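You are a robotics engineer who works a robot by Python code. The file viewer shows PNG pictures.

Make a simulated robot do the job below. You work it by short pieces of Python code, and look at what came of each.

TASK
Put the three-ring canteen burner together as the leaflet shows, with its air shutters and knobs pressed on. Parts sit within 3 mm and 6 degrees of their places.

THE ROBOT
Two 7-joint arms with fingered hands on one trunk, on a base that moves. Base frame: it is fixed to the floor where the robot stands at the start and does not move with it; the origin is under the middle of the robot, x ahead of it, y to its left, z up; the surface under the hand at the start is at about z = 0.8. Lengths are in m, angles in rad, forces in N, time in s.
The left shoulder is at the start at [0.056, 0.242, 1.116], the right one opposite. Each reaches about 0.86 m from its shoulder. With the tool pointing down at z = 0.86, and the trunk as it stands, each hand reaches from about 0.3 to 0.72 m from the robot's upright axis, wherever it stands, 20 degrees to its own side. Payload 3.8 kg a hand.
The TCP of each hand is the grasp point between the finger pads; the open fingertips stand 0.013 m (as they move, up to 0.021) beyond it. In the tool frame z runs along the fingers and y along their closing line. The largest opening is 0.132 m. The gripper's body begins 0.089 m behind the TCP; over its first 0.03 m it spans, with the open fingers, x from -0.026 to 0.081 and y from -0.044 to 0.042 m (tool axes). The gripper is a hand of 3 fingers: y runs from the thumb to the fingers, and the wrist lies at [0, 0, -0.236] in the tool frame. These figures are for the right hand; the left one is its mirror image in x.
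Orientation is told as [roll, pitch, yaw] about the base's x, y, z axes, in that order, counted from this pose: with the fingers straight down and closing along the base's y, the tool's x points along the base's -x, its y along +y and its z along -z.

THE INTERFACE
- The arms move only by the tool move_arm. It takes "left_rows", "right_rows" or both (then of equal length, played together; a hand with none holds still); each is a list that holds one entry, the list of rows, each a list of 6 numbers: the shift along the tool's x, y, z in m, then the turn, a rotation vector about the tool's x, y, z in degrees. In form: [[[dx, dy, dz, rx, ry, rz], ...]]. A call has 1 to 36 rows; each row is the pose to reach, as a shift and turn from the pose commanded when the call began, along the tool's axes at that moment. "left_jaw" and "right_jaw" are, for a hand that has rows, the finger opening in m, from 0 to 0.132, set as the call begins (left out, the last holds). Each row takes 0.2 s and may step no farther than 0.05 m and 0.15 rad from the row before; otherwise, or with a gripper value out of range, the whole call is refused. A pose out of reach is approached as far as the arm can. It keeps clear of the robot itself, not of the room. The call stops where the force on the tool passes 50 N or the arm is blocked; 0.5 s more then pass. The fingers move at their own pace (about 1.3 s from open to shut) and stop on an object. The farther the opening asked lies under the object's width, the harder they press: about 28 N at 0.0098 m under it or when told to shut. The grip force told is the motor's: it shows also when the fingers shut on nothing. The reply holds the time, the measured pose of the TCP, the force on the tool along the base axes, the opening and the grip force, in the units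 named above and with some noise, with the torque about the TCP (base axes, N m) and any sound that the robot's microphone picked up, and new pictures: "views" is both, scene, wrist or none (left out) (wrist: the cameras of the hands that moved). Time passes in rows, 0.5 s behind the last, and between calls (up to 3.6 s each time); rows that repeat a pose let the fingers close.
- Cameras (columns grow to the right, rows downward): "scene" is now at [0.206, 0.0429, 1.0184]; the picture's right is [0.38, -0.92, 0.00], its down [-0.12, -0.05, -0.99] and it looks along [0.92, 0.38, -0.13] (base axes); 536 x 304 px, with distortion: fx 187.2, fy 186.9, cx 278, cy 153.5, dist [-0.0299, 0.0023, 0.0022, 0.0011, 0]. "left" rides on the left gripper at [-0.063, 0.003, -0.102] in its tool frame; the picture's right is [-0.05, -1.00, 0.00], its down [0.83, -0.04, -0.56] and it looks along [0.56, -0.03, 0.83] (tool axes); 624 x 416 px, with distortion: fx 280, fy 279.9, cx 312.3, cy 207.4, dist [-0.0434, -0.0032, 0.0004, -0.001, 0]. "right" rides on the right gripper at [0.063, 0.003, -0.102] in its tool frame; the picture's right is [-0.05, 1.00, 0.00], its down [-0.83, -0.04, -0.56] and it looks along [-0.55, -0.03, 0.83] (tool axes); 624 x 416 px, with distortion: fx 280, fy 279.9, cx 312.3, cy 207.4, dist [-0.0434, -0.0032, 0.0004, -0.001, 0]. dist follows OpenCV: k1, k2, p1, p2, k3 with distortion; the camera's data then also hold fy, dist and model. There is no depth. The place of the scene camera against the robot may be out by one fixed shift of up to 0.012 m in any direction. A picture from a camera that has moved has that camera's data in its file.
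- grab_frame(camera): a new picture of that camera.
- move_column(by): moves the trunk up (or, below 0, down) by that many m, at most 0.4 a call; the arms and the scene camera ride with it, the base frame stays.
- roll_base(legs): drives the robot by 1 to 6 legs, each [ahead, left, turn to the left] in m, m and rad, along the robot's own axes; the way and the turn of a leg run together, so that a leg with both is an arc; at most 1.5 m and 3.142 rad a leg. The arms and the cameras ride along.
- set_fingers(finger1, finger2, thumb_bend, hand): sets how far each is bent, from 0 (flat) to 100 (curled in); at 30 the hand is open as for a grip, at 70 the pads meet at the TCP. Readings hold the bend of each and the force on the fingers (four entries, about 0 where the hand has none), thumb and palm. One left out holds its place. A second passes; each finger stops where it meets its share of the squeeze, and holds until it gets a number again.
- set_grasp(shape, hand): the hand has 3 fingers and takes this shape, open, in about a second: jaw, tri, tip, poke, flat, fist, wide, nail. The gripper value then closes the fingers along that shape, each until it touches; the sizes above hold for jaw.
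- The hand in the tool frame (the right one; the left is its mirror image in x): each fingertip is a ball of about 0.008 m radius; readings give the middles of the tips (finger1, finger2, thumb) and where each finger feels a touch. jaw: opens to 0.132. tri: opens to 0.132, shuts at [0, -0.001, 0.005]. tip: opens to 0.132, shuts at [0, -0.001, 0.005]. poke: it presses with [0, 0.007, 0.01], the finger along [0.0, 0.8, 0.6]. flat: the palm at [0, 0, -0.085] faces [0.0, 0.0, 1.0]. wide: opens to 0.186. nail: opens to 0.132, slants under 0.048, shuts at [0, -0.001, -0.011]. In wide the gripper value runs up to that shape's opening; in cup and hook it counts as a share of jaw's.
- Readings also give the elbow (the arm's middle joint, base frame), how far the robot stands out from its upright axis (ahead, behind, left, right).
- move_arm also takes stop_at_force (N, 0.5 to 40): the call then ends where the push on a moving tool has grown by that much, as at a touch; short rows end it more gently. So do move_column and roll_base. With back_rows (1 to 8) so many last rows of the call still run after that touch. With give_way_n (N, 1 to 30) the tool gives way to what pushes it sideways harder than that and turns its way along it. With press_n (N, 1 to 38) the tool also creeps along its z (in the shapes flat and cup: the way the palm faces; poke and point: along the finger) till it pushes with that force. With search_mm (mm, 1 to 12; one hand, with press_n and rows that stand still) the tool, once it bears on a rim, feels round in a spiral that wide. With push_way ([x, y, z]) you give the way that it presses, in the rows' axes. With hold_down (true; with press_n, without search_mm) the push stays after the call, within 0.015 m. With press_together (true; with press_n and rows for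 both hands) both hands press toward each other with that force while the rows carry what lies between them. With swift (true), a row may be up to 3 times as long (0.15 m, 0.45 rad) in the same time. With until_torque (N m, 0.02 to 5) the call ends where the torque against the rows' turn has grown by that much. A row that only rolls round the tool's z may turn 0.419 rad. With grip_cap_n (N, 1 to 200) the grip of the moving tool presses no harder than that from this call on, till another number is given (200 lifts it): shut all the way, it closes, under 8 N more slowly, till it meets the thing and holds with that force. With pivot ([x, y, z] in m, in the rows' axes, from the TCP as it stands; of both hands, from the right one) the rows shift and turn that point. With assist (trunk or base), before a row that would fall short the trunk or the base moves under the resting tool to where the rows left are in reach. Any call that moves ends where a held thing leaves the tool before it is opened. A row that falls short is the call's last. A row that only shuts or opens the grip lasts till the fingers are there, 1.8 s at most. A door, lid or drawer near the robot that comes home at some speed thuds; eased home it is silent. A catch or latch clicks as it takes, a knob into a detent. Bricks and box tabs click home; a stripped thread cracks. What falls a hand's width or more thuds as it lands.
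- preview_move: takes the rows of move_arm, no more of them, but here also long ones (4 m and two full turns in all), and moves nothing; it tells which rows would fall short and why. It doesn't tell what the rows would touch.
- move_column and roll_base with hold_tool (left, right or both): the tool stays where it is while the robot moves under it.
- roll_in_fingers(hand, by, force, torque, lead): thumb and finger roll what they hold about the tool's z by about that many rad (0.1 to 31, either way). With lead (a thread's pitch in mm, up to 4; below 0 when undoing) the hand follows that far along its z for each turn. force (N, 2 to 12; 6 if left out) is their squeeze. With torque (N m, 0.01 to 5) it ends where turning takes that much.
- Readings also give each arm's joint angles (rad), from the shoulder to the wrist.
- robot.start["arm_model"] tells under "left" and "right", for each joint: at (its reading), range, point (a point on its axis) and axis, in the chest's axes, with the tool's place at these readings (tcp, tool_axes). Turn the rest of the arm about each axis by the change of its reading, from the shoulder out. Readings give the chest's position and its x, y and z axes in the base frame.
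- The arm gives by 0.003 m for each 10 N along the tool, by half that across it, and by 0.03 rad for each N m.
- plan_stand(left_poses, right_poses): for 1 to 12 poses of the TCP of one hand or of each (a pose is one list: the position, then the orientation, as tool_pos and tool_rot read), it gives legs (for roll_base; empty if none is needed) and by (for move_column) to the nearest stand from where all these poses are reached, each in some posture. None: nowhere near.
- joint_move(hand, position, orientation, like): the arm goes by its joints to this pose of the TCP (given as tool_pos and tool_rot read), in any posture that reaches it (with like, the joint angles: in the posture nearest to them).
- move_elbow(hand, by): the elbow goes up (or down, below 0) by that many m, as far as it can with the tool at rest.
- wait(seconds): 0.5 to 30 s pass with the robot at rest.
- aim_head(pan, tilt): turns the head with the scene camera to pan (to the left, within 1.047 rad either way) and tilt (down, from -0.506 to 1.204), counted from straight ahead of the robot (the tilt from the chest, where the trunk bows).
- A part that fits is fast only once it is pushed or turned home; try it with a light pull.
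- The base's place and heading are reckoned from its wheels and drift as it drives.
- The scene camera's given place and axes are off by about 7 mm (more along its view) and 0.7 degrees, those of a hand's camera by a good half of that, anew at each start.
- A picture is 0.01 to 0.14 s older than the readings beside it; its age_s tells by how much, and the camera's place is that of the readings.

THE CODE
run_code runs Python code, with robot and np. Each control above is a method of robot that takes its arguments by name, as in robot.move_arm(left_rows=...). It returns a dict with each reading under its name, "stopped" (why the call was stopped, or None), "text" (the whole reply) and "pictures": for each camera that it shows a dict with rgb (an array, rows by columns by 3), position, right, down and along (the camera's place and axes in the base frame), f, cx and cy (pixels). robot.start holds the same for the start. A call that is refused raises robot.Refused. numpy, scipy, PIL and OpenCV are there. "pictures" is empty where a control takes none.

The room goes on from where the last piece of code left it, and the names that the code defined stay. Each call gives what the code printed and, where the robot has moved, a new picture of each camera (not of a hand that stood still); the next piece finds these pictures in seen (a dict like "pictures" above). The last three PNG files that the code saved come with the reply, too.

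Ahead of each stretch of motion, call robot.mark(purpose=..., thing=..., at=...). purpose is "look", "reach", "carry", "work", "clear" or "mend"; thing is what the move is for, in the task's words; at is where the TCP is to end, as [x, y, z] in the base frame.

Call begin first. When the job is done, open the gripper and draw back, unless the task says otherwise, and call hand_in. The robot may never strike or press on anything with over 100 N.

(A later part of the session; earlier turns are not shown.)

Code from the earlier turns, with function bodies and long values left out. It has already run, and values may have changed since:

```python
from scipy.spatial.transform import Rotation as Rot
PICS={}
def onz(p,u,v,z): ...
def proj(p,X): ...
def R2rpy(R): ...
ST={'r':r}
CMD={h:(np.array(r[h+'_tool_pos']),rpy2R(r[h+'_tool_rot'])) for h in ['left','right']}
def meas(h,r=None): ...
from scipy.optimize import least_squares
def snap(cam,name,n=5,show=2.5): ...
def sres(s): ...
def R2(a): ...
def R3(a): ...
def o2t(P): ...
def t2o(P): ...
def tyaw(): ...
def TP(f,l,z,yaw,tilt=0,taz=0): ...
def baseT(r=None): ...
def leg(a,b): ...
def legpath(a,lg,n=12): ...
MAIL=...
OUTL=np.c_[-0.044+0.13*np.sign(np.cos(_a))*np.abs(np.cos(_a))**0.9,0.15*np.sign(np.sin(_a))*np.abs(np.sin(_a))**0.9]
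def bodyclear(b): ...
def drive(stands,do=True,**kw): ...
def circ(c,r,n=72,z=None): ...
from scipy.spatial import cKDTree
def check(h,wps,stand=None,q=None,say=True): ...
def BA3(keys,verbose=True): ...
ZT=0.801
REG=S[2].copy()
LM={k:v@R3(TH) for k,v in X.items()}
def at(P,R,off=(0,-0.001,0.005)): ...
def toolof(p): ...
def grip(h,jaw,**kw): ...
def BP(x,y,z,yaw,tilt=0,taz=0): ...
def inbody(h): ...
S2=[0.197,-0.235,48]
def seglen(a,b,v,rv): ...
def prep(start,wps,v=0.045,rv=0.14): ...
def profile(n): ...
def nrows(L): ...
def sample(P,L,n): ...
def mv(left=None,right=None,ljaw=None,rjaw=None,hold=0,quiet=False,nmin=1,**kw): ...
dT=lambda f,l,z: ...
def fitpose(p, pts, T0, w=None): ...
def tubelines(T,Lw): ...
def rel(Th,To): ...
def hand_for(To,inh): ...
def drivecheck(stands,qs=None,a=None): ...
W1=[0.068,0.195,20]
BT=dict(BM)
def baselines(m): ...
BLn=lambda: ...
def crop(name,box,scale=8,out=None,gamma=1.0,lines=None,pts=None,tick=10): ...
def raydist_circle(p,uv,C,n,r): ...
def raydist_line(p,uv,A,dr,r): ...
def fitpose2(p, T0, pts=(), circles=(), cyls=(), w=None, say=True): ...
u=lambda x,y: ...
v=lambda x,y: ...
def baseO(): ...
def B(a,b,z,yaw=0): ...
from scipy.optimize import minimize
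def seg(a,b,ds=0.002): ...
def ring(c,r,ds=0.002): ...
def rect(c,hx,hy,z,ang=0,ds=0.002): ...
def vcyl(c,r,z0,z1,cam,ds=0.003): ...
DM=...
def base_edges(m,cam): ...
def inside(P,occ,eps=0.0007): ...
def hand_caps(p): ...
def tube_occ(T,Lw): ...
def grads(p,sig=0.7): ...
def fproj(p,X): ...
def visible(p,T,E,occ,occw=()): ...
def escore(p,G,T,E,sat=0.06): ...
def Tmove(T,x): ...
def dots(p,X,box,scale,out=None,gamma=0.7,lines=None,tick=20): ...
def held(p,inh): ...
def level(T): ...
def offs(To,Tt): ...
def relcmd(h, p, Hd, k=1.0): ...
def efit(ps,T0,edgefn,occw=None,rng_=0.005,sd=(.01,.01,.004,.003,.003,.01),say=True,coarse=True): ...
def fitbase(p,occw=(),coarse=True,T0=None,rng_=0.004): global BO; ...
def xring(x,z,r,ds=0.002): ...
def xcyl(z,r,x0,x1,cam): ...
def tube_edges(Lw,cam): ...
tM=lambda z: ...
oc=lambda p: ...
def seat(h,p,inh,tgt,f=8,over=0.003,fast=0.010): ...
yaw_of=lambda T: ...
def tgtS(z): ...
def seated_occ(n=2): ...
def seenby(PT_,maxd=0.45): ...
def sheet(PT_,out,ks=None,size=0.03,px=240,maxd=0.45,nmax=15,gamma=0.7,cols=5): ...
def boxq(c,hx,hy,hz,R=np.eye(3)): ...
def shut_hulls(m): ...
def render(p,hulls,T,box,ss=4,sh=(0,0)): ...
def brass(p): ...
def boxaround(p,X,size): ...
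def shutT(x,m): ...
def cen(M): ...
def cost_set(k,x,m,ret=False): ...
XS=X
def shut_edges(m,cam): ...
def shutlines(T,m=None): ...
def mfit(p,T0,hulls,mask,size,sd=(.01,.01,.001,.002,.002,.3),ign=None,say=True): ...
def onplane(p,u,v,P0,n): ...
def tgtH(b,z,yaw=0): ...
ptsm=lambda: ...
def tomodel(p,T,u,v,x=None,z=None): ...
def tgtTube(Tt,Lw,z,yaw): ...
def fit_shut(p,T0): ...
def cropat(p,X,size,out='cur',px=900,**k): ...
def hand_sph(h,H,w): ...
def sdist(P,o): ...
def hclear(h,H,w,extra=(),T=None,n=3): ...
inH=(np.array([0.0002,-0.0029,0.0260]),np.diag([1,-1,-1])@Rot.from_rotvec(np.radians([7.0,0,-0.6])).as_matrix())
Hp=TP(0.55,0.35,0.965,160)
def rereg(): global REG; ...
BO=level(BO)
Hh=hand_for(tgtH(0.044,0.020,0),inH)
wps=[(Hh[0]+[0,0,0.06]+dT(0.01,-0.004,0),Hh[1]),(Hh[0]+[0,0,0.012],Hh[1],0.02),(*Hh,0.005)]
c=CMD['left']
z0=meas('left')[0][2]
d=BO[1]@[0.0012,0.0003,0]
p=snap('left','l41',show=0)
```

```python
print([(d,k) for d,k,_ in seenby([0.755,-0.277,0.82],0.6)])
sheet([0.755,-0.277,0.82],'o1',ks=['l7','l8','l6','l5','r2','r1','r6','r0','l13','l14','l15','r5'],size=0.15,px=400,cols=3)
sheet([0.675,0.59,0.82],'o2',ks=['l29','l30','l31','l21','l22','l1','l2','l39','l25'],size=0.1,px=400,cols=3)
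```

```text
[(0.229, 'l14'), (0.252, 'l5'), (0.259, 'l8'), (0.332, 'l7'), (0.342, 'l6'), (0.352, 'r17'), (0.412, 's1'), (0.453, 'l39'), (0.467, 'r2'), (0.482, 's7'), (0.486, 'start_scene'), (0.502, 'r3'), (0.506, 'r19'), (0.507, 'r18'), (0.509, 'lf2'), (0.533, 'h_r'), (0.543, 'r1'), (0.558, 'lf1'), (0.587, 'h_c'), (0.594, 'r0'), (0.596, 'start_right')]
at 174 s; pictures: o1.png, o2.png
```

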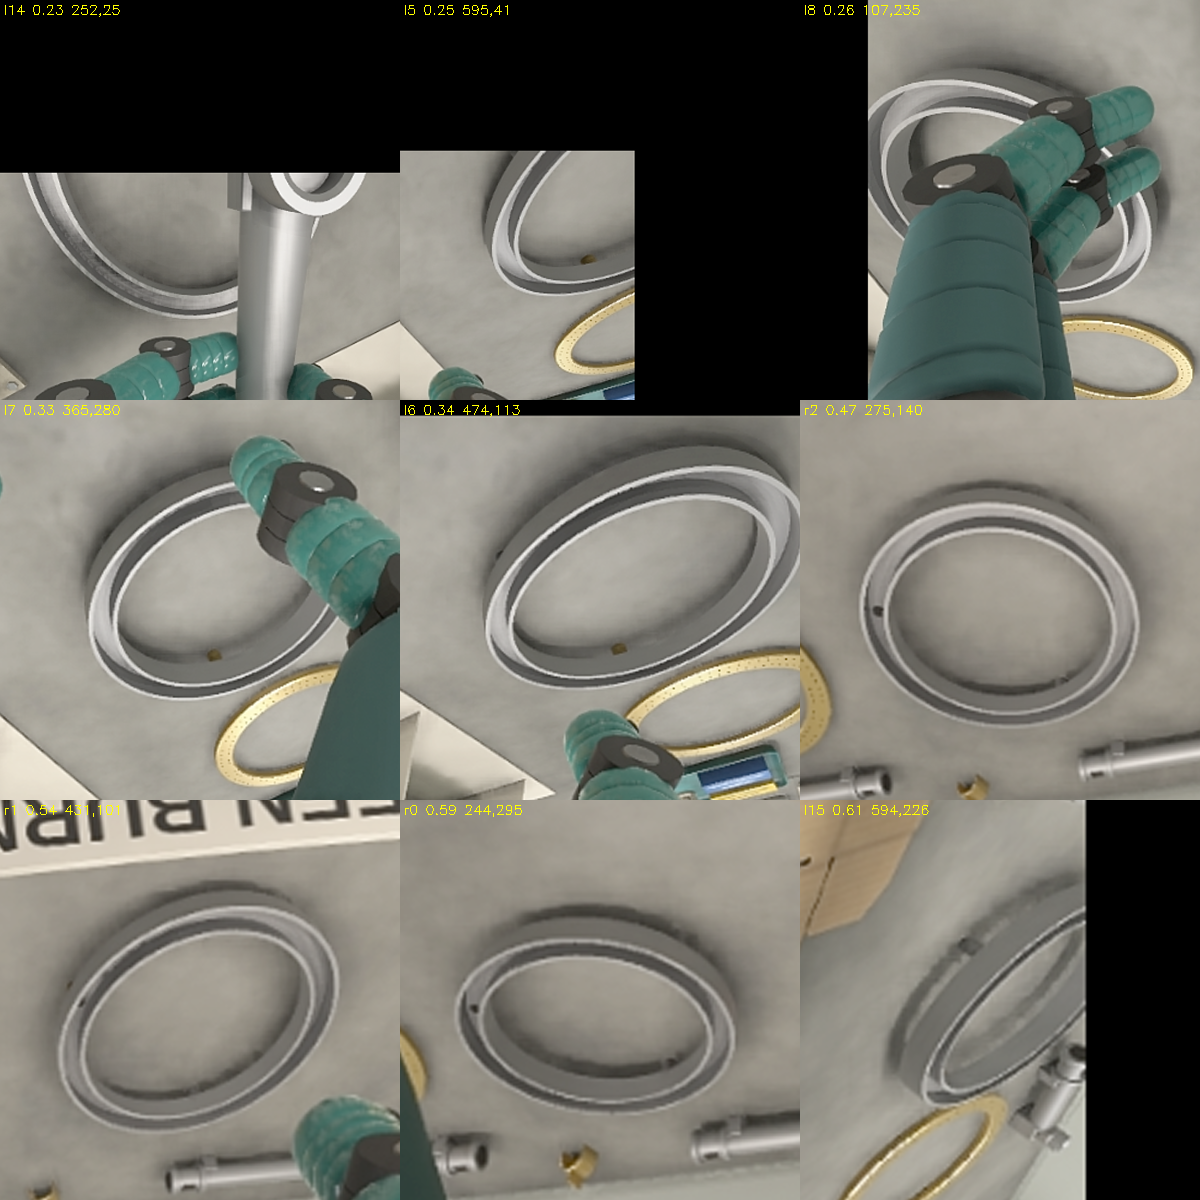

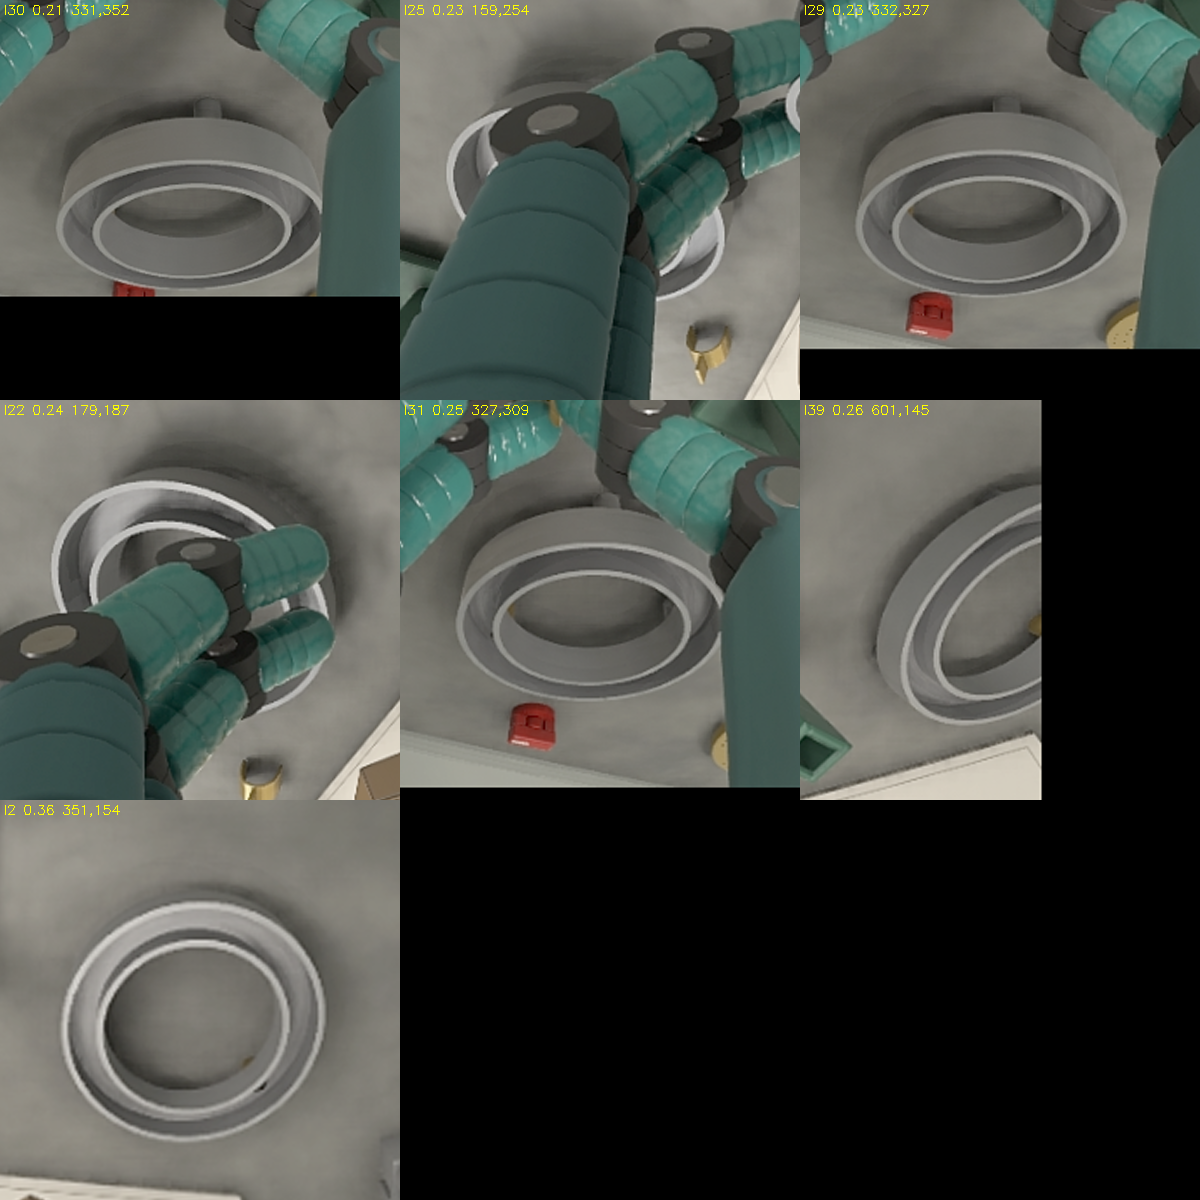

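```python
def ring_edges(m,cam,ds=0.003,pegs=True):
    Ro,Ri,t,z0,z1=m['R']+m['hw'],m['R']-m['hw'],m['t'],m['z0'],m['z1'];E=[ring([0,0,z1],r_,ds) for r_ in(Ro,Ro-t,Ri,Ri+t)]
    E+=[ring([0,0,z0],Ro,ds),ring([0,0,z0],Ri,ds),vcyl([0,0],Ro,z0,z1,cam)]
    occ=[('ann',np.zeros(2),Ro-t-0.0005,Ro+0.0005,z0+0.0003,z1+0.0003),('ann',np.zeros(2),Ri-0.0005,Ri+t+0.0005,z0+0.0003,z1+0.0003),('ann',np.zeros(2),Ri,Ro,z0+0.0003,z0+0.004)]
    if pegs:
        for a in (0,m['ang'],-m['ang']):
            c=m['R']*np.array([np.cos(a),np.sin(a)]);E+=[ring([*c,0],m['rp'],0.001),vcyl(c,m['rp'],0,z0,cam,0.001)];occ.append(('cyl',c,m['rp'],0,z0))
    return np.vstack(E),occ
def ringlines(T,m):
    f=lambda P:np.array(P)@T[1].T+T[0];Ro,Ri=m['R']+m['hw'],m['R']-m['hw'];L=[f(circ([0,0,m['z1']],r_,120)) for r_ in(Ro,Ri)]+[f(circ([0,0,m['z0']],r_,120)) for r_ in(Ro,Ri)]
    for a in (0,m['ang'],-m['ang']): L.append((f(circ([m['R']*np.cos(a),m['R']*np.sin(a),0],m['rp'],24)),(0,255,255) if a else (255,255,0)))
    return L
def dimfit(ps,Ts_,m,edgefn,keys,scl,iters=2):
    m=dict(m)
    for it in range(iters):
        Ts_=[efit([p_],T_,lambda cam:edgefn(m,cam),sd=(.005,.005,.0003,.002,.002,.1),coarse=(it==0),rng_=0.008) for p_,T_ in zip(ps,Ts_)]
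        G_=[grads(p_,1.0 if it==0 else 0.7) for p_ in ps];b0=np.array([m[k] for k in keys]);items=[]
        cams=[T_[1].T@(p_['position']-T_[0]) for p_,T_ in zip(ps,Ts_)]
        def f(y):
            mm={**m,**dict(zip(keys,b0+y[:len(keys)]*scl))};s=0;n=0
            for i,(p_,T_,g_) in enumerate(zip(ps,Ts_,G_)):
                E=edgefn(mm,cams[i])[0];E=E[NN[i].query(E[:,:3])[0]<0.0025]
                s+=escore(p_,g_,Tmove(T_,np.r_[y[len(keys)+2*i:len(keys)+2*i+2]*0.001,0,0,0,0]),E).mean()
            return -s/len(ps)
        NN=[]
        for p_,T_,c_ in zip(ps,Ts_,cams):
            E,occ=edgefn(m,c_);NN.append(cKDTree(E[visible(p_,T_,E,occ,hand_caps(p_))][:,:3]))
        n=len(keys)+2*len(ps);s=minimize(f,np.zeros(n),method='Powell',options=dict(xtol=0.05,ftol=1e-3,maxfev=900),bounds=[(-3,3)]*n)
        m.update(dict(zip(keys,b0+s.x[:len(keys)]*scl)));Ts_=[Tmove(T_,np.r_[s.x[len(keys)+2*i:len(keys)+2*i+2]*0.001,0,0,0,0]) for i,T_ in enumerate(Ts_)]
        print(s.fun,{k:round(float(v),4) for k,v in m.items()})
    return m,Ts_
RM=dict(R=0.054,hw=0.0105,t=0.002,z0=0.012,z1=0.031,rp=0.0058,ang=np.radians(125))
p=PICS['l29'];im=crop('l29',(230,250,430,400),6,'cur',gamma=0.7,tick=10)
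p=PICS['l6'];im=crop('l6',(370,20,624,200),5,'cur2',gamma=0.7,tick=10)
```

```text
at 174 s; pictures: cur.png, cur2.png
```

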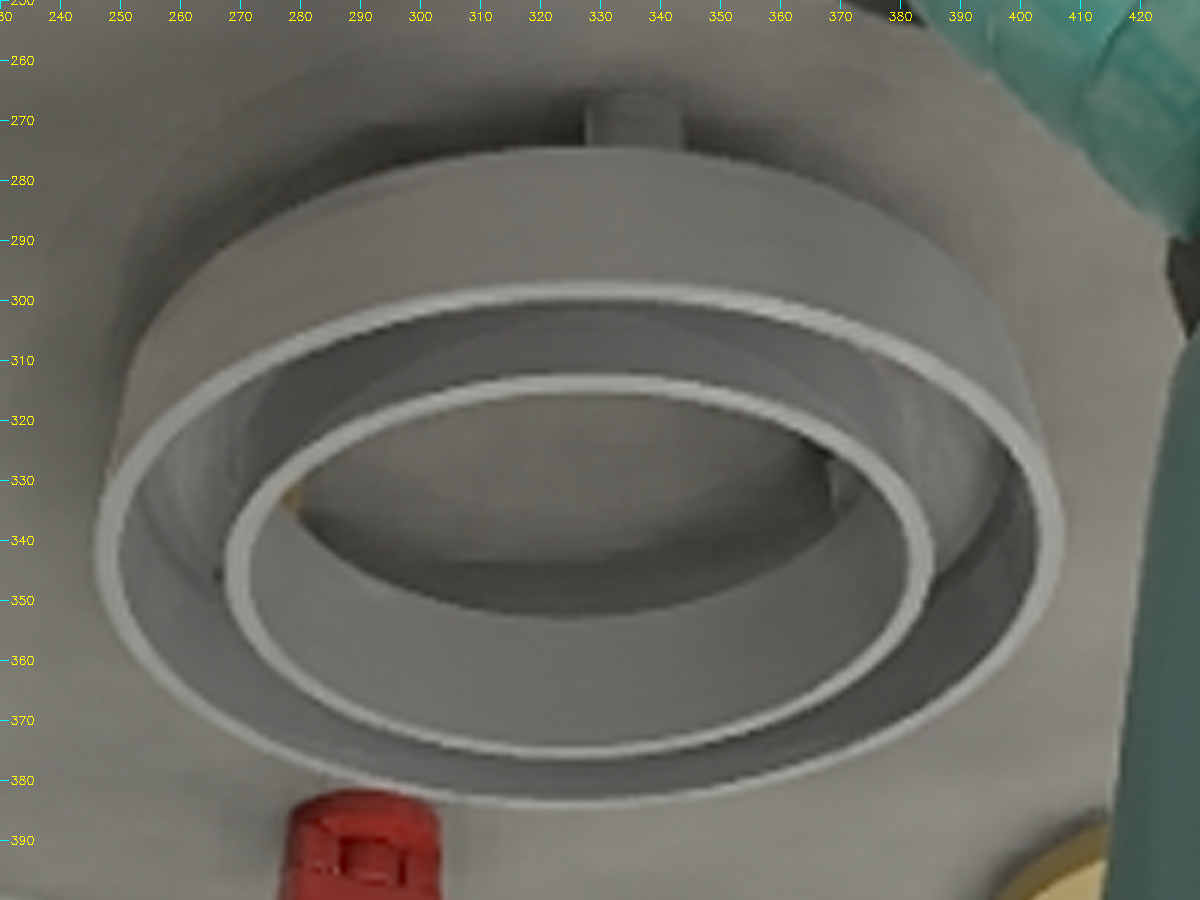

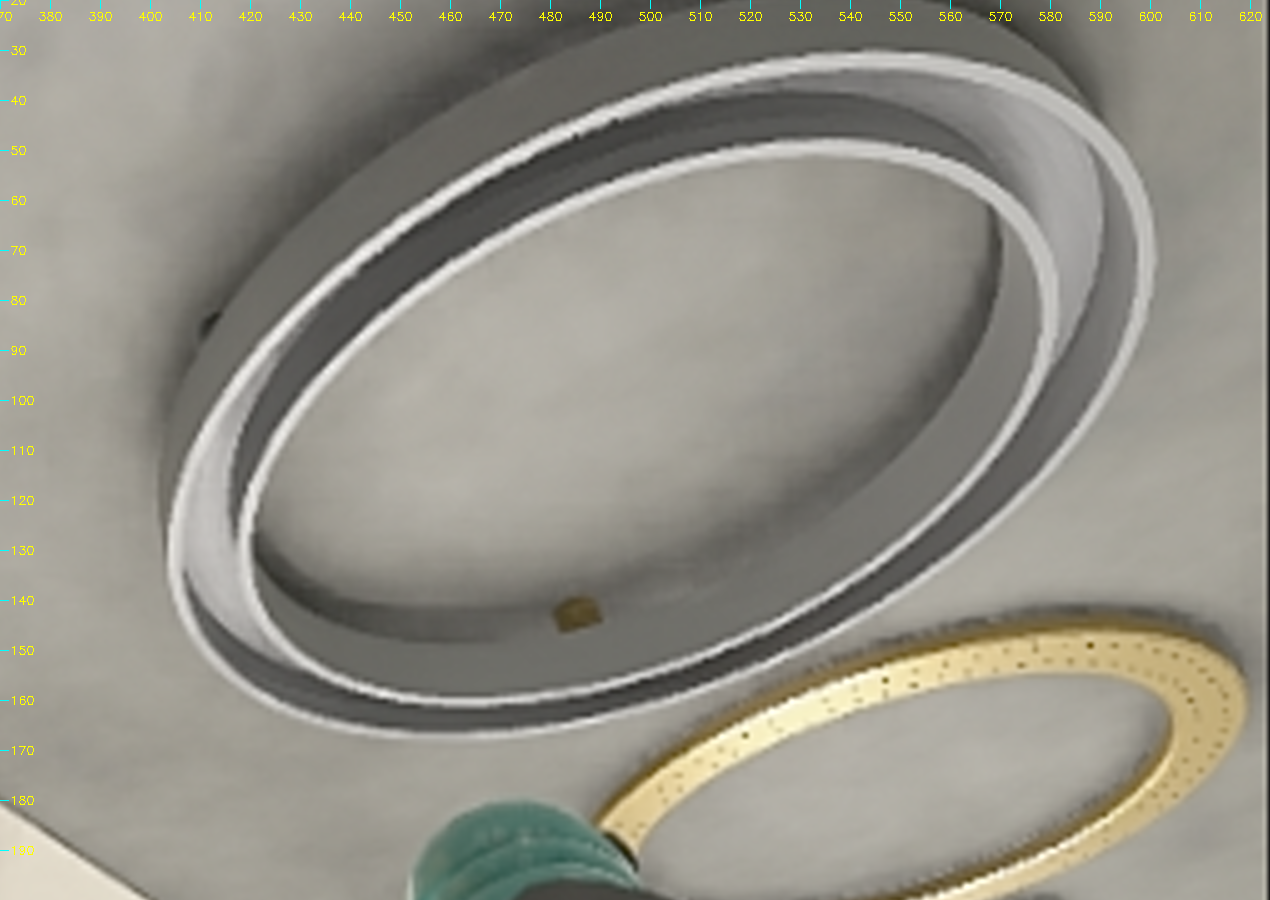

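```python
def ringsolve(p,R_,wo,wi,bo,bi,c0):
    def res(x):
        c=x[:2];hwm,z1,z0,t=x[2:6];o=[]
        for U,r_,z in((wo,R_+hwm,z1),(wi,R_-hwm,z1),(bo,R_+hwm+t/2,z0),(bi,R_-hwm-t/2,z0)):
            o+=[np.linalg.norm(onz(p,u,v,ZT+z)[:2]-c)-r_ for u,v in U]
        return np.r_[np.array(o)/0.0004,(t-0.003)/0.0003]
    s=least_squares(res,np.r_[c0[:2],0.009,0.035,0.013,0.003],x_scale=0.001);print(o2t([*s.x[:2],0]).round(4),s.x[2:].round(4),(s.fun*0.4).round(1));return s.x
xm=ringsolve(PICS['l29'],0.054,[(330,298.2),(247.8,342),(405.3,340),(325,384),(280,307.5),(380,309.5)],[(328,313.8),(269.5,344),(383.5,343),(325,375.3)],[(330,274.2),(280,283.8),(380,286)],[(325,353),(295,345.5),(355,346.5)],t2o([0.675,0.59,0]))
xo=ringsolve(PICS['l6'],0.0945,[(545,32),(599.3,70),(405,131),(462,167),(470,53.3),(560,134)],[(536,49.2),(579.7,81),(419,129),(470,160.2)],[(460,39.3),(420,78.5)],[(455,148.3),(569.8,72)],t2o([0.755,-0.277,0]))
RM.update(hw=0.0105,t=0.003,z0=xm[4],z1=xm[3])
def yawto(P,c): return np.arctan2(P[1]-c[1],P[0]-c[0])
pg=onz(PICS['l29'],335.7,268.5,ZT);print('peg r',np.linalg.norm(pg[:2]-xm[:2]),np.degrees(yawto(pg,xm))-tyaw())
sp=onz(PICS['l6'],485.2,143,ZT+0.003);print('spig r',np.linalg.norm(sp[:2]-xo[:2]),np.degrees(yawto(sp,xo))-tyaw())
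for k in ('F1','F3','P1','P2','P3','P4'):
    a,b=(DM[k+'a'],{'F1':0.044,'F3':-0.044}.get(k) or DM[k+'b']);print(k,round(np.hypot(a,b),4),round(np.degrees(np.arctan2(b,a)),1))
```

```text
[0.6778 0.595  0.    ] [0.0085 0.0363 0.0157 0.0032] [ 0.2  0.4 -0.1 -0.1  0.1 -0.8  0.1  0.4 -0.  -0.1 -0.3  0.1  0.4  1.2
 -1.7  0.1  0.2]
[ 0.7728 -0.2812  0.    ] [0.0088 0.0351 0.0138 0.003 ] [-0.1 -1.   0.5 -1.6 -0.2  2.7  0.6 -1.   1.  -0.4  2.1 -2.4  0.3 -0.7
  0. ]
peg r 0.05378205121379448 -69.37947913912076
spig r 0.0931402075761719 -109.62159377962817
F1 0.0541 125.5
F3 0.0941 -152.1
P1 0.0949 83.6
P2 0.0537 0.3
P3 0.0941 -27.3
P4 0.054 -109.9
at 174 s; pictures: none, as the robot has not moved
```

```python
RM.update(hw=0.0101,t=0.003,z0=0.0145,z1=0.0355);RO={**RM,'R':0.0942}
for k,p_ in PICS.items():
    rd=p_.get('read')
    if not rd or k not in ('l5','l6','l7','l8','l13','l14','r5','l15','r6','r7','r8','r14','r15','r16','r17','l16','s2','l17','r18'): continue
    b=baseT(rd);s='%s t%.0f stand %s'%(k,rd['time_s'],b.round(3))
    for h in ('left','right'):
        P_,R_=meas(h,rd);bb=rd['robot x, y, heading'];Pb=R3(-bb[2])@(P_-[bb[0],bb[1],0])
        s+='\n    %s T%s body%s rpy%s q%s elbT%s'%(h[0],o2t(P_).round(3),Pb.round(3),np.degrees(rd[h+'_tool_rot']).round(0),np.round(rd[h+'_joint angles'],2),o2t(rd[h+'_elbow']).round(2))
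    print(s)
print(MAIL.round(3),OUTL.min(0),OUTL.max(0))
```

```text
l5 t26 stand [  0.082  -0.285 -44.341]
    l T[ 0.597 -0.047  1.03 ] body[0.202 0.53  1.03 ] rpy[-0. 28. 50.] q[-0.48  1.33  0.91  1.69 -1.17  2.   -0.08] elbT[0.43 0.16 1.14]
    r T[ 0.457 -0.764  1.189] body[ 0.603 -0.081  1.189] rpy[ -0. -15. -35.] q[ 1.83  0.52 -0.79  0.95  1.22 -1.91 -0.83] elbT[ 0.15 -0.71  1.27]
l6 t30 stand [  0.208  -0.265 -45.315]
    l T[ 0.725 -0.029  1.03 ] body[0.196 0.533 1.03 ] rpy[-0. 28. 50.] q[-0.48  1.33  0.91  1.69 -1.17  2.   -0.08] elbT[0.56 0.18 1.14]
    r T[ 0.576 -0.744  1.19 ] body[ 0.599 -0.075  1.19 ] rpy[ -0. -15. -35.] q[ 1.83  0.52 -0.79  0.95  1.22 -1.91 -0.83] elbT[ 0.27 -0.68  1.27]
l7 t32 stand [  0.208  -0.265 -45.315]
    l T[ 0.749 -0.07   0.95 ] body[0.242 0.522 0.95 ] rpy[-11.  -6.  72.] q[-0.69  1.38  0.78  2.23 -1.8   1.52  0.64] elbT[0.55 0.19 1.17]
    r T[ 0.576 -0.744  1.189] body[ 0.599 -0.075  1.189] rpy[ -0. -15. -35.] q[ 1.83  0.52 -0.79  0.95  1.22 -1.9  -0.83] elbT[ 0.27 -0.68  1.27]
l8 t34 stand [  0.208  -0.265 -45.315]
    l T[ 0.941 -0.161  0.921] body[0.442 0.594 0.921] rpy[  0.  -0. 100.] q[ 0.71  1.26 -0.27  1.15 -1.9   1.73  0.67] elbT[ 0.69 -0.    1.12]
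    r T[ 0.576 -0.744  1.19 ] body[ 0.6   -0.075  1.19 ] rpy[ -0. -15. -35.] q[ 1.83  0.52 -0.79  0.95  1.22 -1.91 -0.83] elbT[ 0.27 -0.68  1.27]
l13 t43 stand [  0.208  -0.265 -45.315]
    l T[ 0.939 -0.243  0.915] body[0.498 0.535 0.915] rpy[-16.   0. 106.] q[ 0.7   1.17 -0.32  1.44 -2.16  1.63  1.07] elbT[ 0.69 -0.02  1.1 ]
    r T[ 0.576 -0.744  1.19 ] body[ 0.599 -0.076  1.19 ] rpy[  0. -15. -35.] q[ 1.83  0.51 -0.79  0.94  1.22 -1.9  -0.84] elbT[ 0.27 -0.68  1.27]
l14 t47 stand [  0.208  -0.265 -45.315]
    l T[ 0.703 -0.254  1.002] body[0.34  0.36  1.002] rpy[-16.   0. -16.] q[ 0.28  1.47  0.09  2.1  -1.38  1.59 -0.58] elbT[0.65 0.09 1.15]
    r T[ 0.576 -0.744  1.19 ] body[ 0.599 -0.076  1.19 ] rpy[  0. -15. -35.] q[ 1.83  0.52 -0.79  0.96  1.22 -1.91 -0.83] elbT[ 0.27 -0.68  1.27]
r5 t51 stand [ 0.2   -0.236 48.707]
    l T[0.162 0.256 1.002] body[0.345 0.354 1.002] rpy[-16.   0.  78.] q[ 0.29  1.47  0.09  2.1  -1.38  1.59 -0.58] elbT[-0.17  0.19  1.15]
    r T[0.66  0.16  1.189] body[ 0.601 -0.084  1.19 ] rpy[ -0. -15.  58.] q[ 1.83  0.52 -0.79  0.96  1.22 -1.91 -0.83] elbT[ 0.62 -0.14  1.27]
l15 t51 stand [ 0.2   -0.236 48.707]
    l T[0.162 0.256 1.002] body[0.345 0.354 1.002] rpy[-16.   0.  78.] q[ 0.29  1.47  0.09  2.1  -1.38  1.59 -0.58] elbT[-0.17  0.19  1.15]
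    r T[0.66  0.16  1.189] body[ 0.601 -0.084  1.19 ] rpy[ -0. -15.  58.] q[ 1.83  0.52 -0.79  0.96  1.22 -1.91 -0.83] elbT[ 0.62 -0.14  1.27]
r6 t54 stand [ 0.2   -0.237 48.822]
    l T[0.161 0.256 1.002] body[0.345 0.353 1.002] rpy[-16.   0.  78.] q[ 0.28  1.48  0.11  2.1  -1.38  1.59 -0.58] elbT[-0.17  0.19  1.15]
    r T[ 0.852 -0.302  1.119] body[ 0.38  -0.534  1.119] rpy[  8. -13. -21.] q[ 1.37  1.92 -1.01  1.81  1.7  -1.6   0.07] elbT[ 0.65 -0.56  1.3 ]
r7 t56 stand [ 0.2   -0.236 48.822]
    l T[0.162 0.256 1.002] body[0.345 0.353 1.002] rpy[-16.   0.  78.] q[ 0.28  1.48  0.11  2.1  -1.38  1.59 -0.58] elbT[-0.17  0.19  1.15]
    r T[ 0.932 -0.544  0.914] body[ 0.25  -0.753  0.914] rpy[ -0.   0. -80.] q[ 0.94  1.87 -1.51  1.09  2.23 -1.14  0.14] elbT[ 0.65 -0.56  1.26]
r8 t58 stand [ 0.2   -0.236 48.822]
    l T[0.161 0.256 1.002] body[0.345 0.353 1.002] rpy[-16.   0.  78.] q[ 0.28  1.48  0.11  2.1  -1.38  1.59 -0.58] elbT[-0.17  0.19  1.15]
    r T[ 0.932 -0.578  0.845] body[ 0.225 -0.776  0.845] rpy[ -0.  -0. -81.] q[ 0.78  1.75 -1.57  0.94  2.41 -1.01 -0.02] elbT[ 0.67 -0.55  1.22]
r14 t71 stand [ 0.2   -0.236 48.822]
    l T[0.162 0.256 1.002] body[0.345 0.353 1.002] rpy[-16.   0.  78.] q[ 0.29  1.47  0.09  2.1  -1.38  1.59 -0.58] elbT[-0.17  0.19  1.15]
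    r T[ 0.925 -0.515  0.871] body[ 0.268 -0.729  0.871] rpy[-10.  -0. -81.] q[ 0.43  1.54 -0.57  0.81  1.79 -1.52  0.2 ] elbT[ 0.67 -0.54  1.17]
r15 t73 stand [ 0.2   -0.236 48.822]
    l T[0.161 0.256 1.002] body[0.345 0.353 1.002] rpy[-16.   0.  78.] q[ 0.28  1.47  0.09  2.1  -1.38  1.59 -0.58] elbT[-0.17  0.19  1.15]
    r T[ 0.929 -0.512  0.825] body[ 0.273 -0.73   0.825] rpy[-10.  -0. -84.] q[ 0.48  1.42 -0.59  0.67  1.73 -1.48  0.2 ] elbT[ 0.68 -0.52  1.13]
r16 t76 stand [ 0.2   -0.236 48.822]
    l T[0.161 0.256 1.002] body[0.345 0.353 1.002] rpy[-16.   0.  78.] q[ 0.28  1.47  0.09  2.1  -1.38  1.59 -0.58] elbT[-0.17  0.19  1.15]
    r T[ 0.909 -0.511  0.874] body[ 0.26  -0.715  0.874] rpy[-10.  -0. -84.] q[ 0.28  1.61 -0.5   0.95  1.87 -1.47  0.32] elbT[ 0.66 -0.56  1.18]
r17 t80 stand [ 0.2   -0.236 48.822]
    l T[0.296 0.238 1.001] body[0.42  0.241 1.001] rpy[-16.   0.  54.] q[ 0.95  1.15 -0.48  1.9  -1.48  1.74 -0.76] elbT[-0.03  0.25  1.12]
    r T[ 0.722 -0.021  1.021] body[ 0.506 -0.251  1.021] rpy[-6. -1.  0.] q[ 1.5   1.   -1.05  1.46  1.59 -1.83  0.23] elbT[ 0.71 -0.29  1.21]
l16 t80 stand [ 0.2   -0.236 48.822]
    l T[0.296 0.238 1.001] body[0.42  0.241 1.001] rpy[-16.   0.  54.] q[ 0.95  1.15 -0.48  1.9  -1.48  1.74 -0.76] elbT[-0.03  0.25  1.12]
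    r T[ 0.722 -0.021  1.021] body[ 0.506 -0.251  1.021] rpy[-6. -1.  0.] q[ 1.5   1.   -1.05  1.46  1.59 -1.83  0.23] elbT[ 0.71 -0.29  1.21]
s2 t87 stand [ 0.071  0.193 19.83 ]
    l T[0.382 0.559 1.   ] body[0.416 0.239 1.   ] rpy[-16.   0.  25.] q[ 0.96  1.15 -0.48  1.9  -1.48  1.74 -0.76] elbT[0.1  0.73 1.12]
    r T[0.633 0.129 1.02 ] body[ 0.507 -0.25   1.02 ] rpy[ -6.  -1. -28.] q[ 1.5   1.   -1.05  1.46  1.59 -1.83  0.23] elbT[ 0.49 -0.1   1.21]
l17 t87 stand [ 0.071  0.193 19.83 ]
    l T[0.382 0.559 1.   ] body[0.416 0.239 1.   ] rpy[-16.   0.  25.] q[ 0.96  1.15 -0.48  1.9  -1.48  1.74 -0.76] elbT[0.1  0.73 1.12]
    r T[0.633 0.129 1.02 ] body[ 0.507 -0.25   1.02 ] rpy[ -6.  -1. -28.] q[ 1.5   1.   -1.05  1.46  1.59 -1.83  0.23] elbT[ 0.49 -0.1   1.21]
r18 t87 stand [ 0.071  0.193 19.83 ]
    l T[0.382 0.559 1.   ] body[0.416 0.239 1.   ] rpy[-16.   0.  25.] q[ 0.96  1.15 -0.48  1.9  -1.48  1.74 -0.76] elbT[0.1  0.73 1.12]
    r T[0.633 0.129 1.02 ] body[ 0.507 -0.25   1.02 ] rpy[ -6.  -1. -28.] q[ 1.5   1.   -1.05  1.46  1.59 -1.83  0.23] elbT[ 0.49 -0.1   1.21]
[[ 0.337 -0.04 ]
 [ 0.287 -0.047]
 [ 0.244 -0.044]
 [ 0.23   0.02 ]
 [ 0.175  0.035]
 [ 0.186  0.12 ]
 [ 0.197  0.21 ]
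 [ 0.25   0.215]
 [ 0.297  0.265]
 [ 0.337  0.25 ]] [-0.17388548 -0.14996696] [0.086      0.14996696]
at 174 s; pictures: none, as the robot has not moved
```

```python
def SP(st,x,y,z,yaw,tilt=0,taz=0):
    P_=R2(np.radians(st[2]))@[x,y]+st[:2];return TP(P_[0],P_[1],z,yaw+st[2],tilt,taz+st[2])
c=CMD['left'];cur_=baseT()
LT_=BP(0.42,0.33,1.0,110)
qL=check('left',[(c[0]+[0,0,0.08],c[1]),LT_])
qR=np.array(ST['r']['right_joint angles'])
route1=[[0.045,0.12,28],[0.05,-0.10,42],S2]
drive(route1,do=False);drivecheck(route1,{'left':qL,'right':qR})
# shutter 3
inHR=(np.array([0,-0.0025,0.0263]),np.diag([1,-1,-1])@Rot.from_rotvec(np.radians([6.4,0,0])).as_matrix())
x=XS['s3']
for pit in (5,-5):
    Rp=Rot.from_rotvec([0,np.radians(pit),0]).as_matrix();i_=(Rp@(inHR[0]-[0,0,0.005])+[0,0,0.005],Rp@inHR[1])
    T3=(t2o([x[0],x[1],ZT+0.006]),R3(x[2]+np.radians(tyaw())+np.pi));G=hand_for(T3,i_);print(pit,o2t(G[0]),np.degrees(R2rpy(G[1])),'wrist',o2t(G[0]-0.236*G[1][:,2]))
    q1=check('right',[TP(0.78,-0.15,1.02,10),(G[0]+[0,0,0.10]+dT(-0.04,0.03,0),G[1]),(G[0]+[0,0,0.03],G[1]),G],stand=S2,q=qR)
```

```text
left err max 0.0000/0.000 end 0.0000 q [ 1.06  1.34 -0.69  1.89 -1.55  1.76  1.13] elbowT [0.091 0.74  1.181] {'leftwall': (0.03, 'elbow')}
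leg [-0.048 -0.058  0.178] min clearance table, mailer [0.177 0.03 ]
leg [-0.122 -0.184  0.244] min clearance table, mailer [0.175 0.031]
leg [ 0.008 -0.199  0.105] min clearance table, mailer [0.023 0.089]
arms on the drive: {('left', 'leftwall'): (0.03, 'elbow'), ('right', 'leaflet'): (0.073, 'elbow')}
5 [ 0.97639668 -0.38578374  0.83339586] [ 6.42424296 -4.968761   26.24401437] wrist [ 0.96448807 -0.41689713  1.06703264]
right err max 0.0000/0.000 end 0.0000 q [ 0.77  1.45 -1.01  0.87  1.91 -1.14 -1.52] elbowT [ 0.691 -0.499  1.158] {'leaflet': (0.045, 'upper'), 'backwall': (0.015, 'hand')}
-5 [ 0.97722934 -0.38552626  0.83339586] [ 6.42424296  4.968761   27.36150653] wrist [ 1.0046221  -0.40448659  1.06703264]
right err max 0.0017/0.005 end 0.0017 q [ 1.03  1.14 -1.04  0.19  1.79 -1.47 -1.83] elbowT [ 0.709 -0.393  1.126] {'leaflet': (0.034, 'upper'), 'backwall': (-0.022, 'wrist')}
at 174 s; pictures: none, as the robot has not moved
```

```python
LT_=BP(0.46,0.27,1.0,110)
qL=check('left',[(c[0]+[0,0,0.08],c[1]),LT_])
drivecheck(route1,{'left':qL,'right':qR})
Rp=Rot.from_rotvec([0,np.radians(7),0]).as_matrix();inH3=(Rp@(inHR[0]-[0,0,0.005])+[0,0,0.005],Rp@inHR[1]);G=hand_for(T3,inH3)
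q1=check('right',[TP(0.78,-0.15,1.02,10),(G[0]+[0,0,0.10]+dT(-0.04,0.03,0),G[1]),(G[0]+[0,0,0.03],G[1]),G],stand=S2,q=qR)
for rt in ((0.55,-0.15,1.16,-25,15,0),(0.50,-0.05,1.15,-20,10,0),(0.42,0.0,1.13,-20,0,0)):
    print('right travel',rt)
    q2=check('right',[(G[0]+[0,0,0.06]+dT(-0.01,0,0),G[1]),TP(0.80,-0.15,1.05,10),SP(S2,*rt)],stand=S2,q=q1)
    for L1 in ([0.12,-0.24,-35],[0.10,-0.17,-35]):
        route2=[[0.09,-0.22,10],L1]
        a=np.array(S2,float)
        for b in route2: print('   body',np.array([bodyclear(q) for q in legpath(a,leg(a,b))]).min(0));a=np.array(b,float)
        drivecheck(route2,{'left':qL,'right':q2},a=S2)
        q3=check('left',[TP(0.76,-0.28,0.93,75),TP(0.76,-0.28,0.832,75)],stand=L1,q=qL)
```

```text
left err max 0.0000/0.000 end 0.0000 q [ 1.21  1.13 -0.79  1.77 -1.62  1.8   1.21] elbowT [0.159 0.716 1.169] {'leftwall': (0.054, 'elbow')}
arms on the drive: {('left', 'leftwall'): (0.054, 'elbow'), ('right', 'leaflet'): (0.073, 'elbow')}
right err max 0.0000/0.000 end 0.0000 q [ 0.74  1.48 -1.02  0.94  1.93 -1.08 -1.49] elbowT [ 0.688 -0.508  1.164] {'leaflet': (0.047, 'upper'), 'backwall': (0.018, 'hand')}
right travel (0.55, -0.15, 1.16, -25, 15, 0)
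right err max 0.0000/0.000 end 0.0000 q [ 1.75  0.87 -0.98  1.43  1.5  -1.8  -0.21] elbowT [ 0.679 -0.245  1.274] {'leaflet': (0.052, 'upper'), 'backwall': (0.02, 'hand')}
   body [0.023 0.101]
   body [0.111 0.083]
arms on the drive: {('right', 'leaflet'): (0.08, 'tips'), ('left', 'leaflet'): (0.089, 'hand')}
left err max 0.0000/0.000 end 0.0000 q [ 1.09  0.92 -0.93  1.19 -1.84  1.49  0.78] elbowT [ 0.585 -0.039  1.101] {'leaflet': (0.1, 'hand')}
   body [0.023 0.101]
   body [0.131 0.057]
arms on the drive: {('right', 'leaflet'): (0.08, 'tips'), ('left', 'leaflet'): (0.072, 'hand')}
left err max 0.0000/0.000 end 0.0000 q [ 1.25  0.68 -0.97  0.79 -1.87  1.47  0.66] elbowT [ 0.559 -0.062  1.107] {'leaflet': (0.083, 'hand')}
right travel (0.5, -0.05, 1.15, -20, 10, 0)
right err max 0.0000/0.000 end 0.0000 q [ 1.82  0.67 -1.01  1.44  1.58 -1.84 -0.06] elbowT [ 0.644 -0.188  1.279] {'leaflet': (0.052, 'upper'), 'backwall': (0.02, 'hand')}
   body [0.023 0.101]
   body [0.111 0.083]
arms on the drive: {('right', 'leaflet'): (0.071, 'tips'), ('left', 'leaflet'): (0.089, 'hand')}
left err max 0.0000/0.000 end 0.0000 q [ 1.09  0.92 -0.93  1.19 -1.84  1.49  0.78] elbowT [ 0.585 -0.039  1.101] {'leaflet': (0.1, 'hand')}
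   body [0.023 0.101]
   body [0.131 0.057]
arms on the drive: {('right', 'leaflet'): (0.07, 'tips'), ('left', 'leaflet'): (0.072, 'hand')}
left err max 0.0000/0.000 end 0.0000 q [ 1.25  0.68 -0.97  0.79 -1.87  1.47  0.66] elbowT [ 0.559 -0.062  1.107] {'leaflet': (0.083, 'hand')}
right travel (0.42, 0.0, 1.13, -20, 0, 0)
right err max 0.0000/0.000 end 0.0000 q [ 1.82  0.58 -1.01  1.53  1.76 -1.87  0.17] elbowT [ 0.627 -0.165  1.273] {'leaflet': (0.052, 'upper'), 'backwall': (0.02, 'hand')}
   body [0.023 0.101]
   body [0.111 0.083]
arms on the drive: {('right', 'leaflet'): (0.05, 'tips'), ('left', 'leaflet'): (0.089, 'hand')}
left err max 0.0000/0.000 end 0.0000 q [ 1.09  0.92 -0.93  1.19 -1.84  1.49  0.78] elbowT [ 0.585 -0.039  1.101] {'leaflet': (0.1, 'hand')}
   body [0.023 0.101]
   body [0.131 0.057]
arms on the drive: {('right', 'leaflet'): (0.051, 'tips'), ('left', 'leaflet'): (0.072, 'hand')}
left err max 0.0000/0.000 end 0.0000 q [ 1.25  0.68 -0.97  0.79 -1.87  1.47  0.66] elbowT [ 0.559 -0.062  1.107] {'leaflet': (0.083, 'hand')}
at 174 s; pictures: none, as the robot has not moved
```

```python
c=CMD['left']
robot.mark(purpose='clear',thing='air shutter',at=list(map(float,LT_[0])))
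r=mv(left=[(c[0]+[0,0,0.003],c[1])],ljaw=0.017,hold=2,quiet=True);print(r['left_width'],r['left_finger forces'],r['left_wrist_force'])
c=CMD['left']
r=mv(left=[(c[0]+[0,0,0.015],c[1],0.012),(c[0]+[0,0,0.075],c[1]),LT_])
p=snap('left','l42',show=0)
robot.mark(purpose='reach',thing='air shutter',at=list(map(float,G[0])))
ST['r']=robot.aim_head(pan=-0.65,tilt=0.35)
ps_=snap('scene','s8',show=0)
r=drive(route1)
ps_=snap('scene','s9',show=2);pr_=snap('right','r22',show=2)
```

```text
0.0158 [0.0, 0.0, 0.0, 0.0, 0.0, 0.0] [0.7, 0.2, -0.4]
t 178.0 stopped: None | base [0.0289, 0.2034, 0.479] chest [0.0156, 0.1945, 1.1825]
left pos [0.3107, 0.6547, 0.9985] rot [1.000e-01 1.000e-01 1.375e+02] F [1.1, 0.0, 0.0] M [0.0, -0.03, 0.02] w 0.017 g 0.2 q [1.237, 1.159, -0.838, 1.775, -1.588, 1.765, 1.21] elb [0.028, 0.7393, 1.1796]
  >> left joints allow a turn about the tool's z of: [4.189, -1.745]
  T [0.4201 0.5903 0.9985] err [-0.002  -0.0004 -0.0015] elbowT [0.156 0.721 1.18 ] ff [0.1, 0.0, 0.0, 0.0, 0.0, 0.0]
leg [-0.048 -0.058  0.178] min clearance table, mailer [0.177 0.03 ]
leg [-0.122 -0.184  0.244] min clearance table, mailer [0.175 0.031]
leg [ 0.008 -0.199  0.105] min clearance table, mailer [0.023 0.089]
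t 185.3 stopped: None | base [0.2326, -0.1956, 1.016] chest [0.2228, -0.2089, 1.1818]
left pos [0.2443, 0.3388, 0.9971] rot [1.000e-01 2.000e-01 1.682e+02] F [-1.1, 0.4, 0.0] M [-0.02, 0.0, 0.01] w 0.017 g 0.0 q [1.237, 1.157, -0.838, 1.775, -1.588, 1.766, 1.213] elb [-0.0405, 0.2641, 1.1782]
right pos [0.6277, 0.0281, 1.0186] rot [-0.2  0.1 12.8] F [-0.2, -0.3, -0.5] M [-0.02, 0.02, -0.04] w 0.027 g 0.1 q [1.384, 1.196, -0.967, 2.021, 1.684, -1.709, 0.354] elb [0.7611, -0.2347, 1.2122]
stand (table coords) [ 0.201 -0.235 48.593]
at 185 s; pictures: scene, right, left, s9.png, r22.png
```

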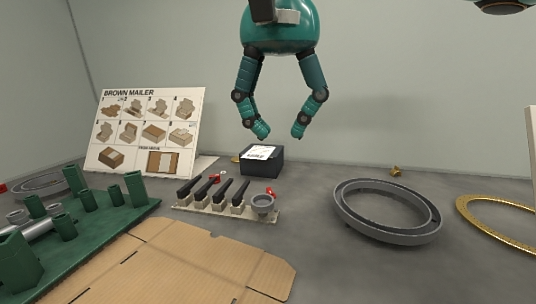

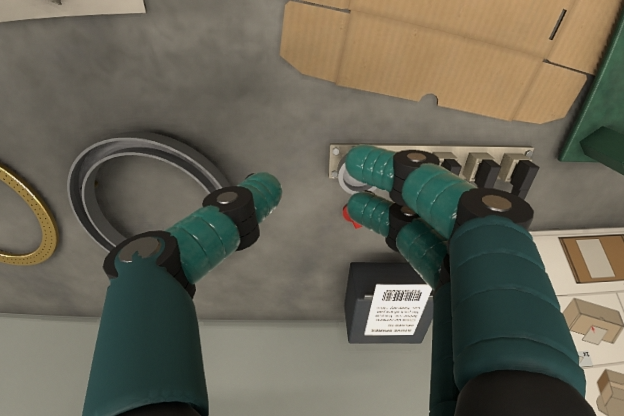

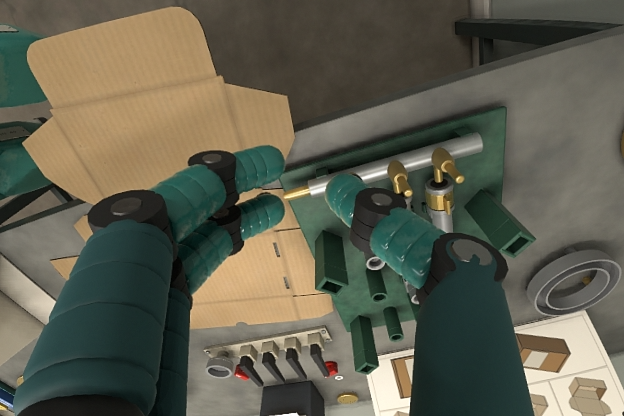

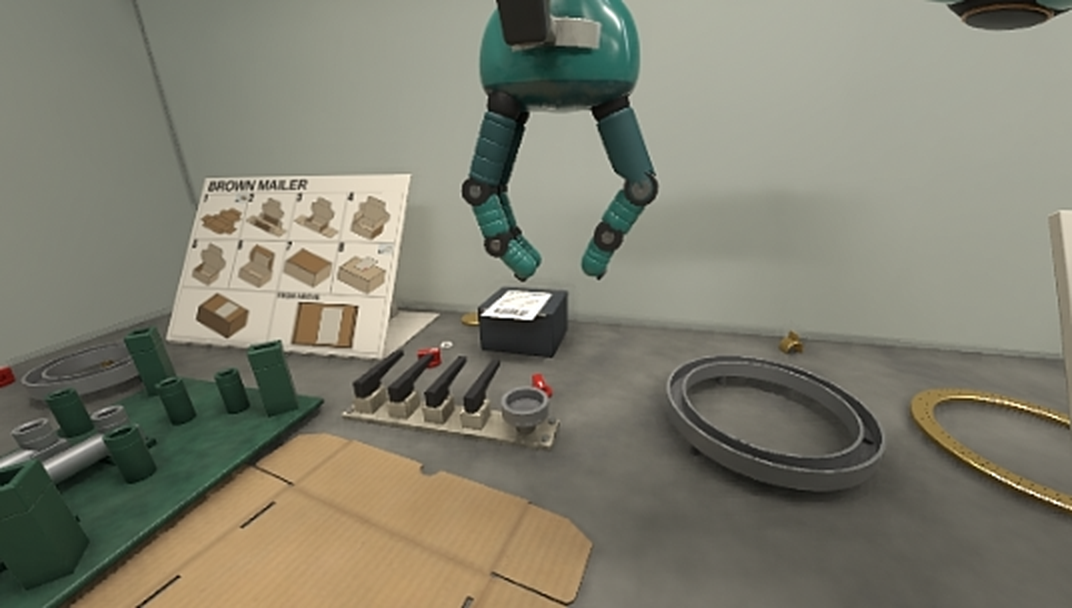

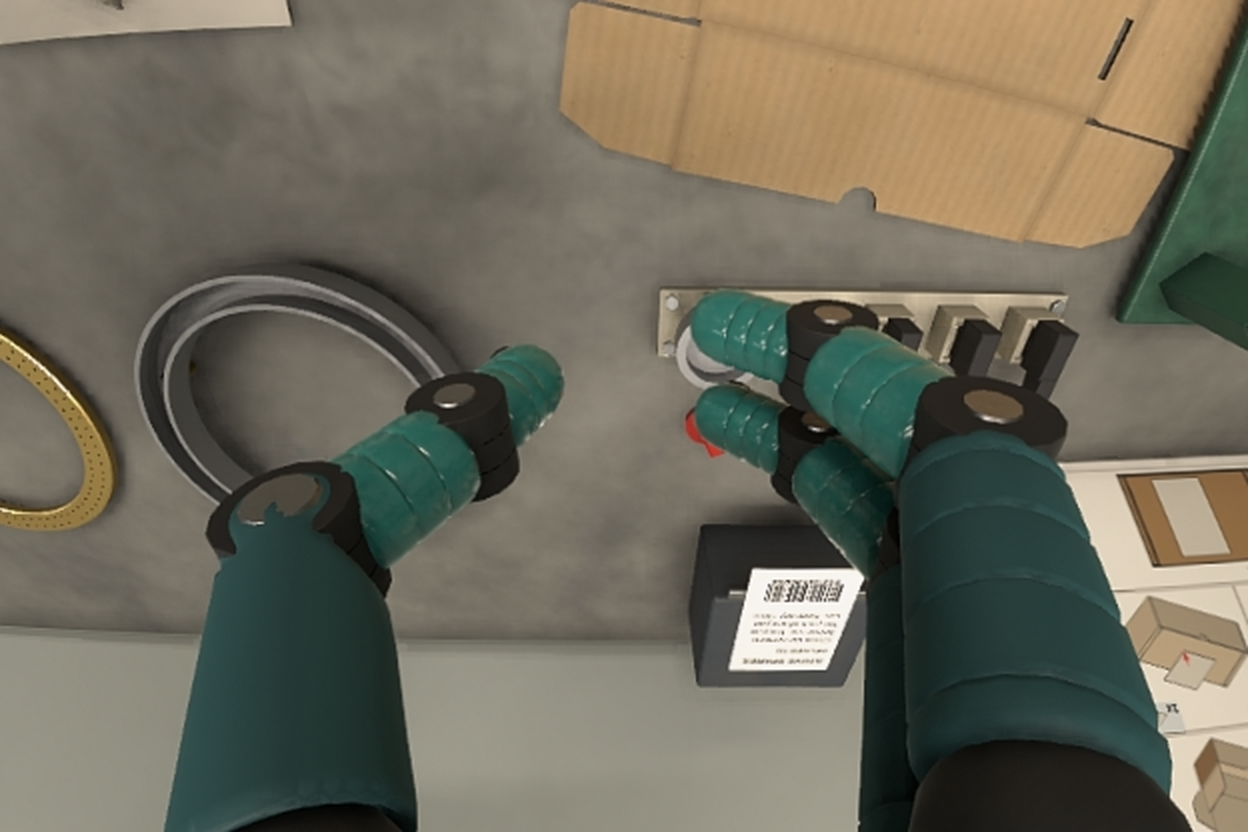

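```python
pl=snap('left','l43',show=0);BO=baseO();fitbase(pl,seated_occ(3),rng_=0.012);rereg()
p=PICS['r22']
for u,v in ((20,314),(60,316),(230,320),(300,321)): print('wall foot',o2t(onz(p,u,v,ZT)).round(3))
print('lab1',proj(p,t2o(LM['lab1'])).round(1),'lab2',proj(p,t2o(LM['lab2'])).round(1),'rk1',proj(p,t2o(LM['rk1'])).round(1),'lfF',proj(p,t2o(LM['lfF'])).round(1))
print('leaflet foot corner',o2t(onz(p,145.3,12.7,ZT+0.003)).round(3),LM['lfF'])
s9=PICS['s9'];print('shutter by scene cam',o2t(onz(s9,395.5,172,ZT+0.012)).round(3))
TO=efit([p],(t2o([0.765,-0.279,ZT]),R3(np.radians(-105+tyaw()))),lambda cam:ring_edges(RO,cam),sd=(.01,.01,.001,.002,.002,.05),rng_=0.012)
print(o2t(TO[0]),yaw_of(TO))
im=crop(p,(0,100,320,340),4,'cur',gamma=0.7,lines=ringlines(TO,RO),tick=20)
```

```text
efit n 756 score 0.742 shift mm [-0.3 -1.4  1.2] rot deg [ 0.12  0.05 -0.12]
REG [ 0.0058 -0.0021  0.0029] stand [ 0.202 -0.234 48.712]
wall foot [ 1.041 -0.658  0.801]
wall foot [ 1.041 -0.569  0.801]
wall foot [ 1.04  -0.23   0.801]
wall foot [ 1.041 -0.097  0.801]
lab1 [[373.2 282.5]] lab2 [[431.3 282.7]] rk1 [[333.4 148.9]] lfF [[142.3   7.9]]
leaflet foot corner [ 0.556 -0.237  0.804] [ 0.55244306 -0.2384838   0.80394454]
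shutter by scene cam [ 0.995 -0.396  0.813]
efit n 583 score 0.722 shift mm [-4.   7.6 -0.3] rot deg [ 0.08 -0.05 -3.5 ]
[ 0.77334747 -0.27705312  0.80072247] -108.49817831172808
at 185 s; pictures: cur.png
```

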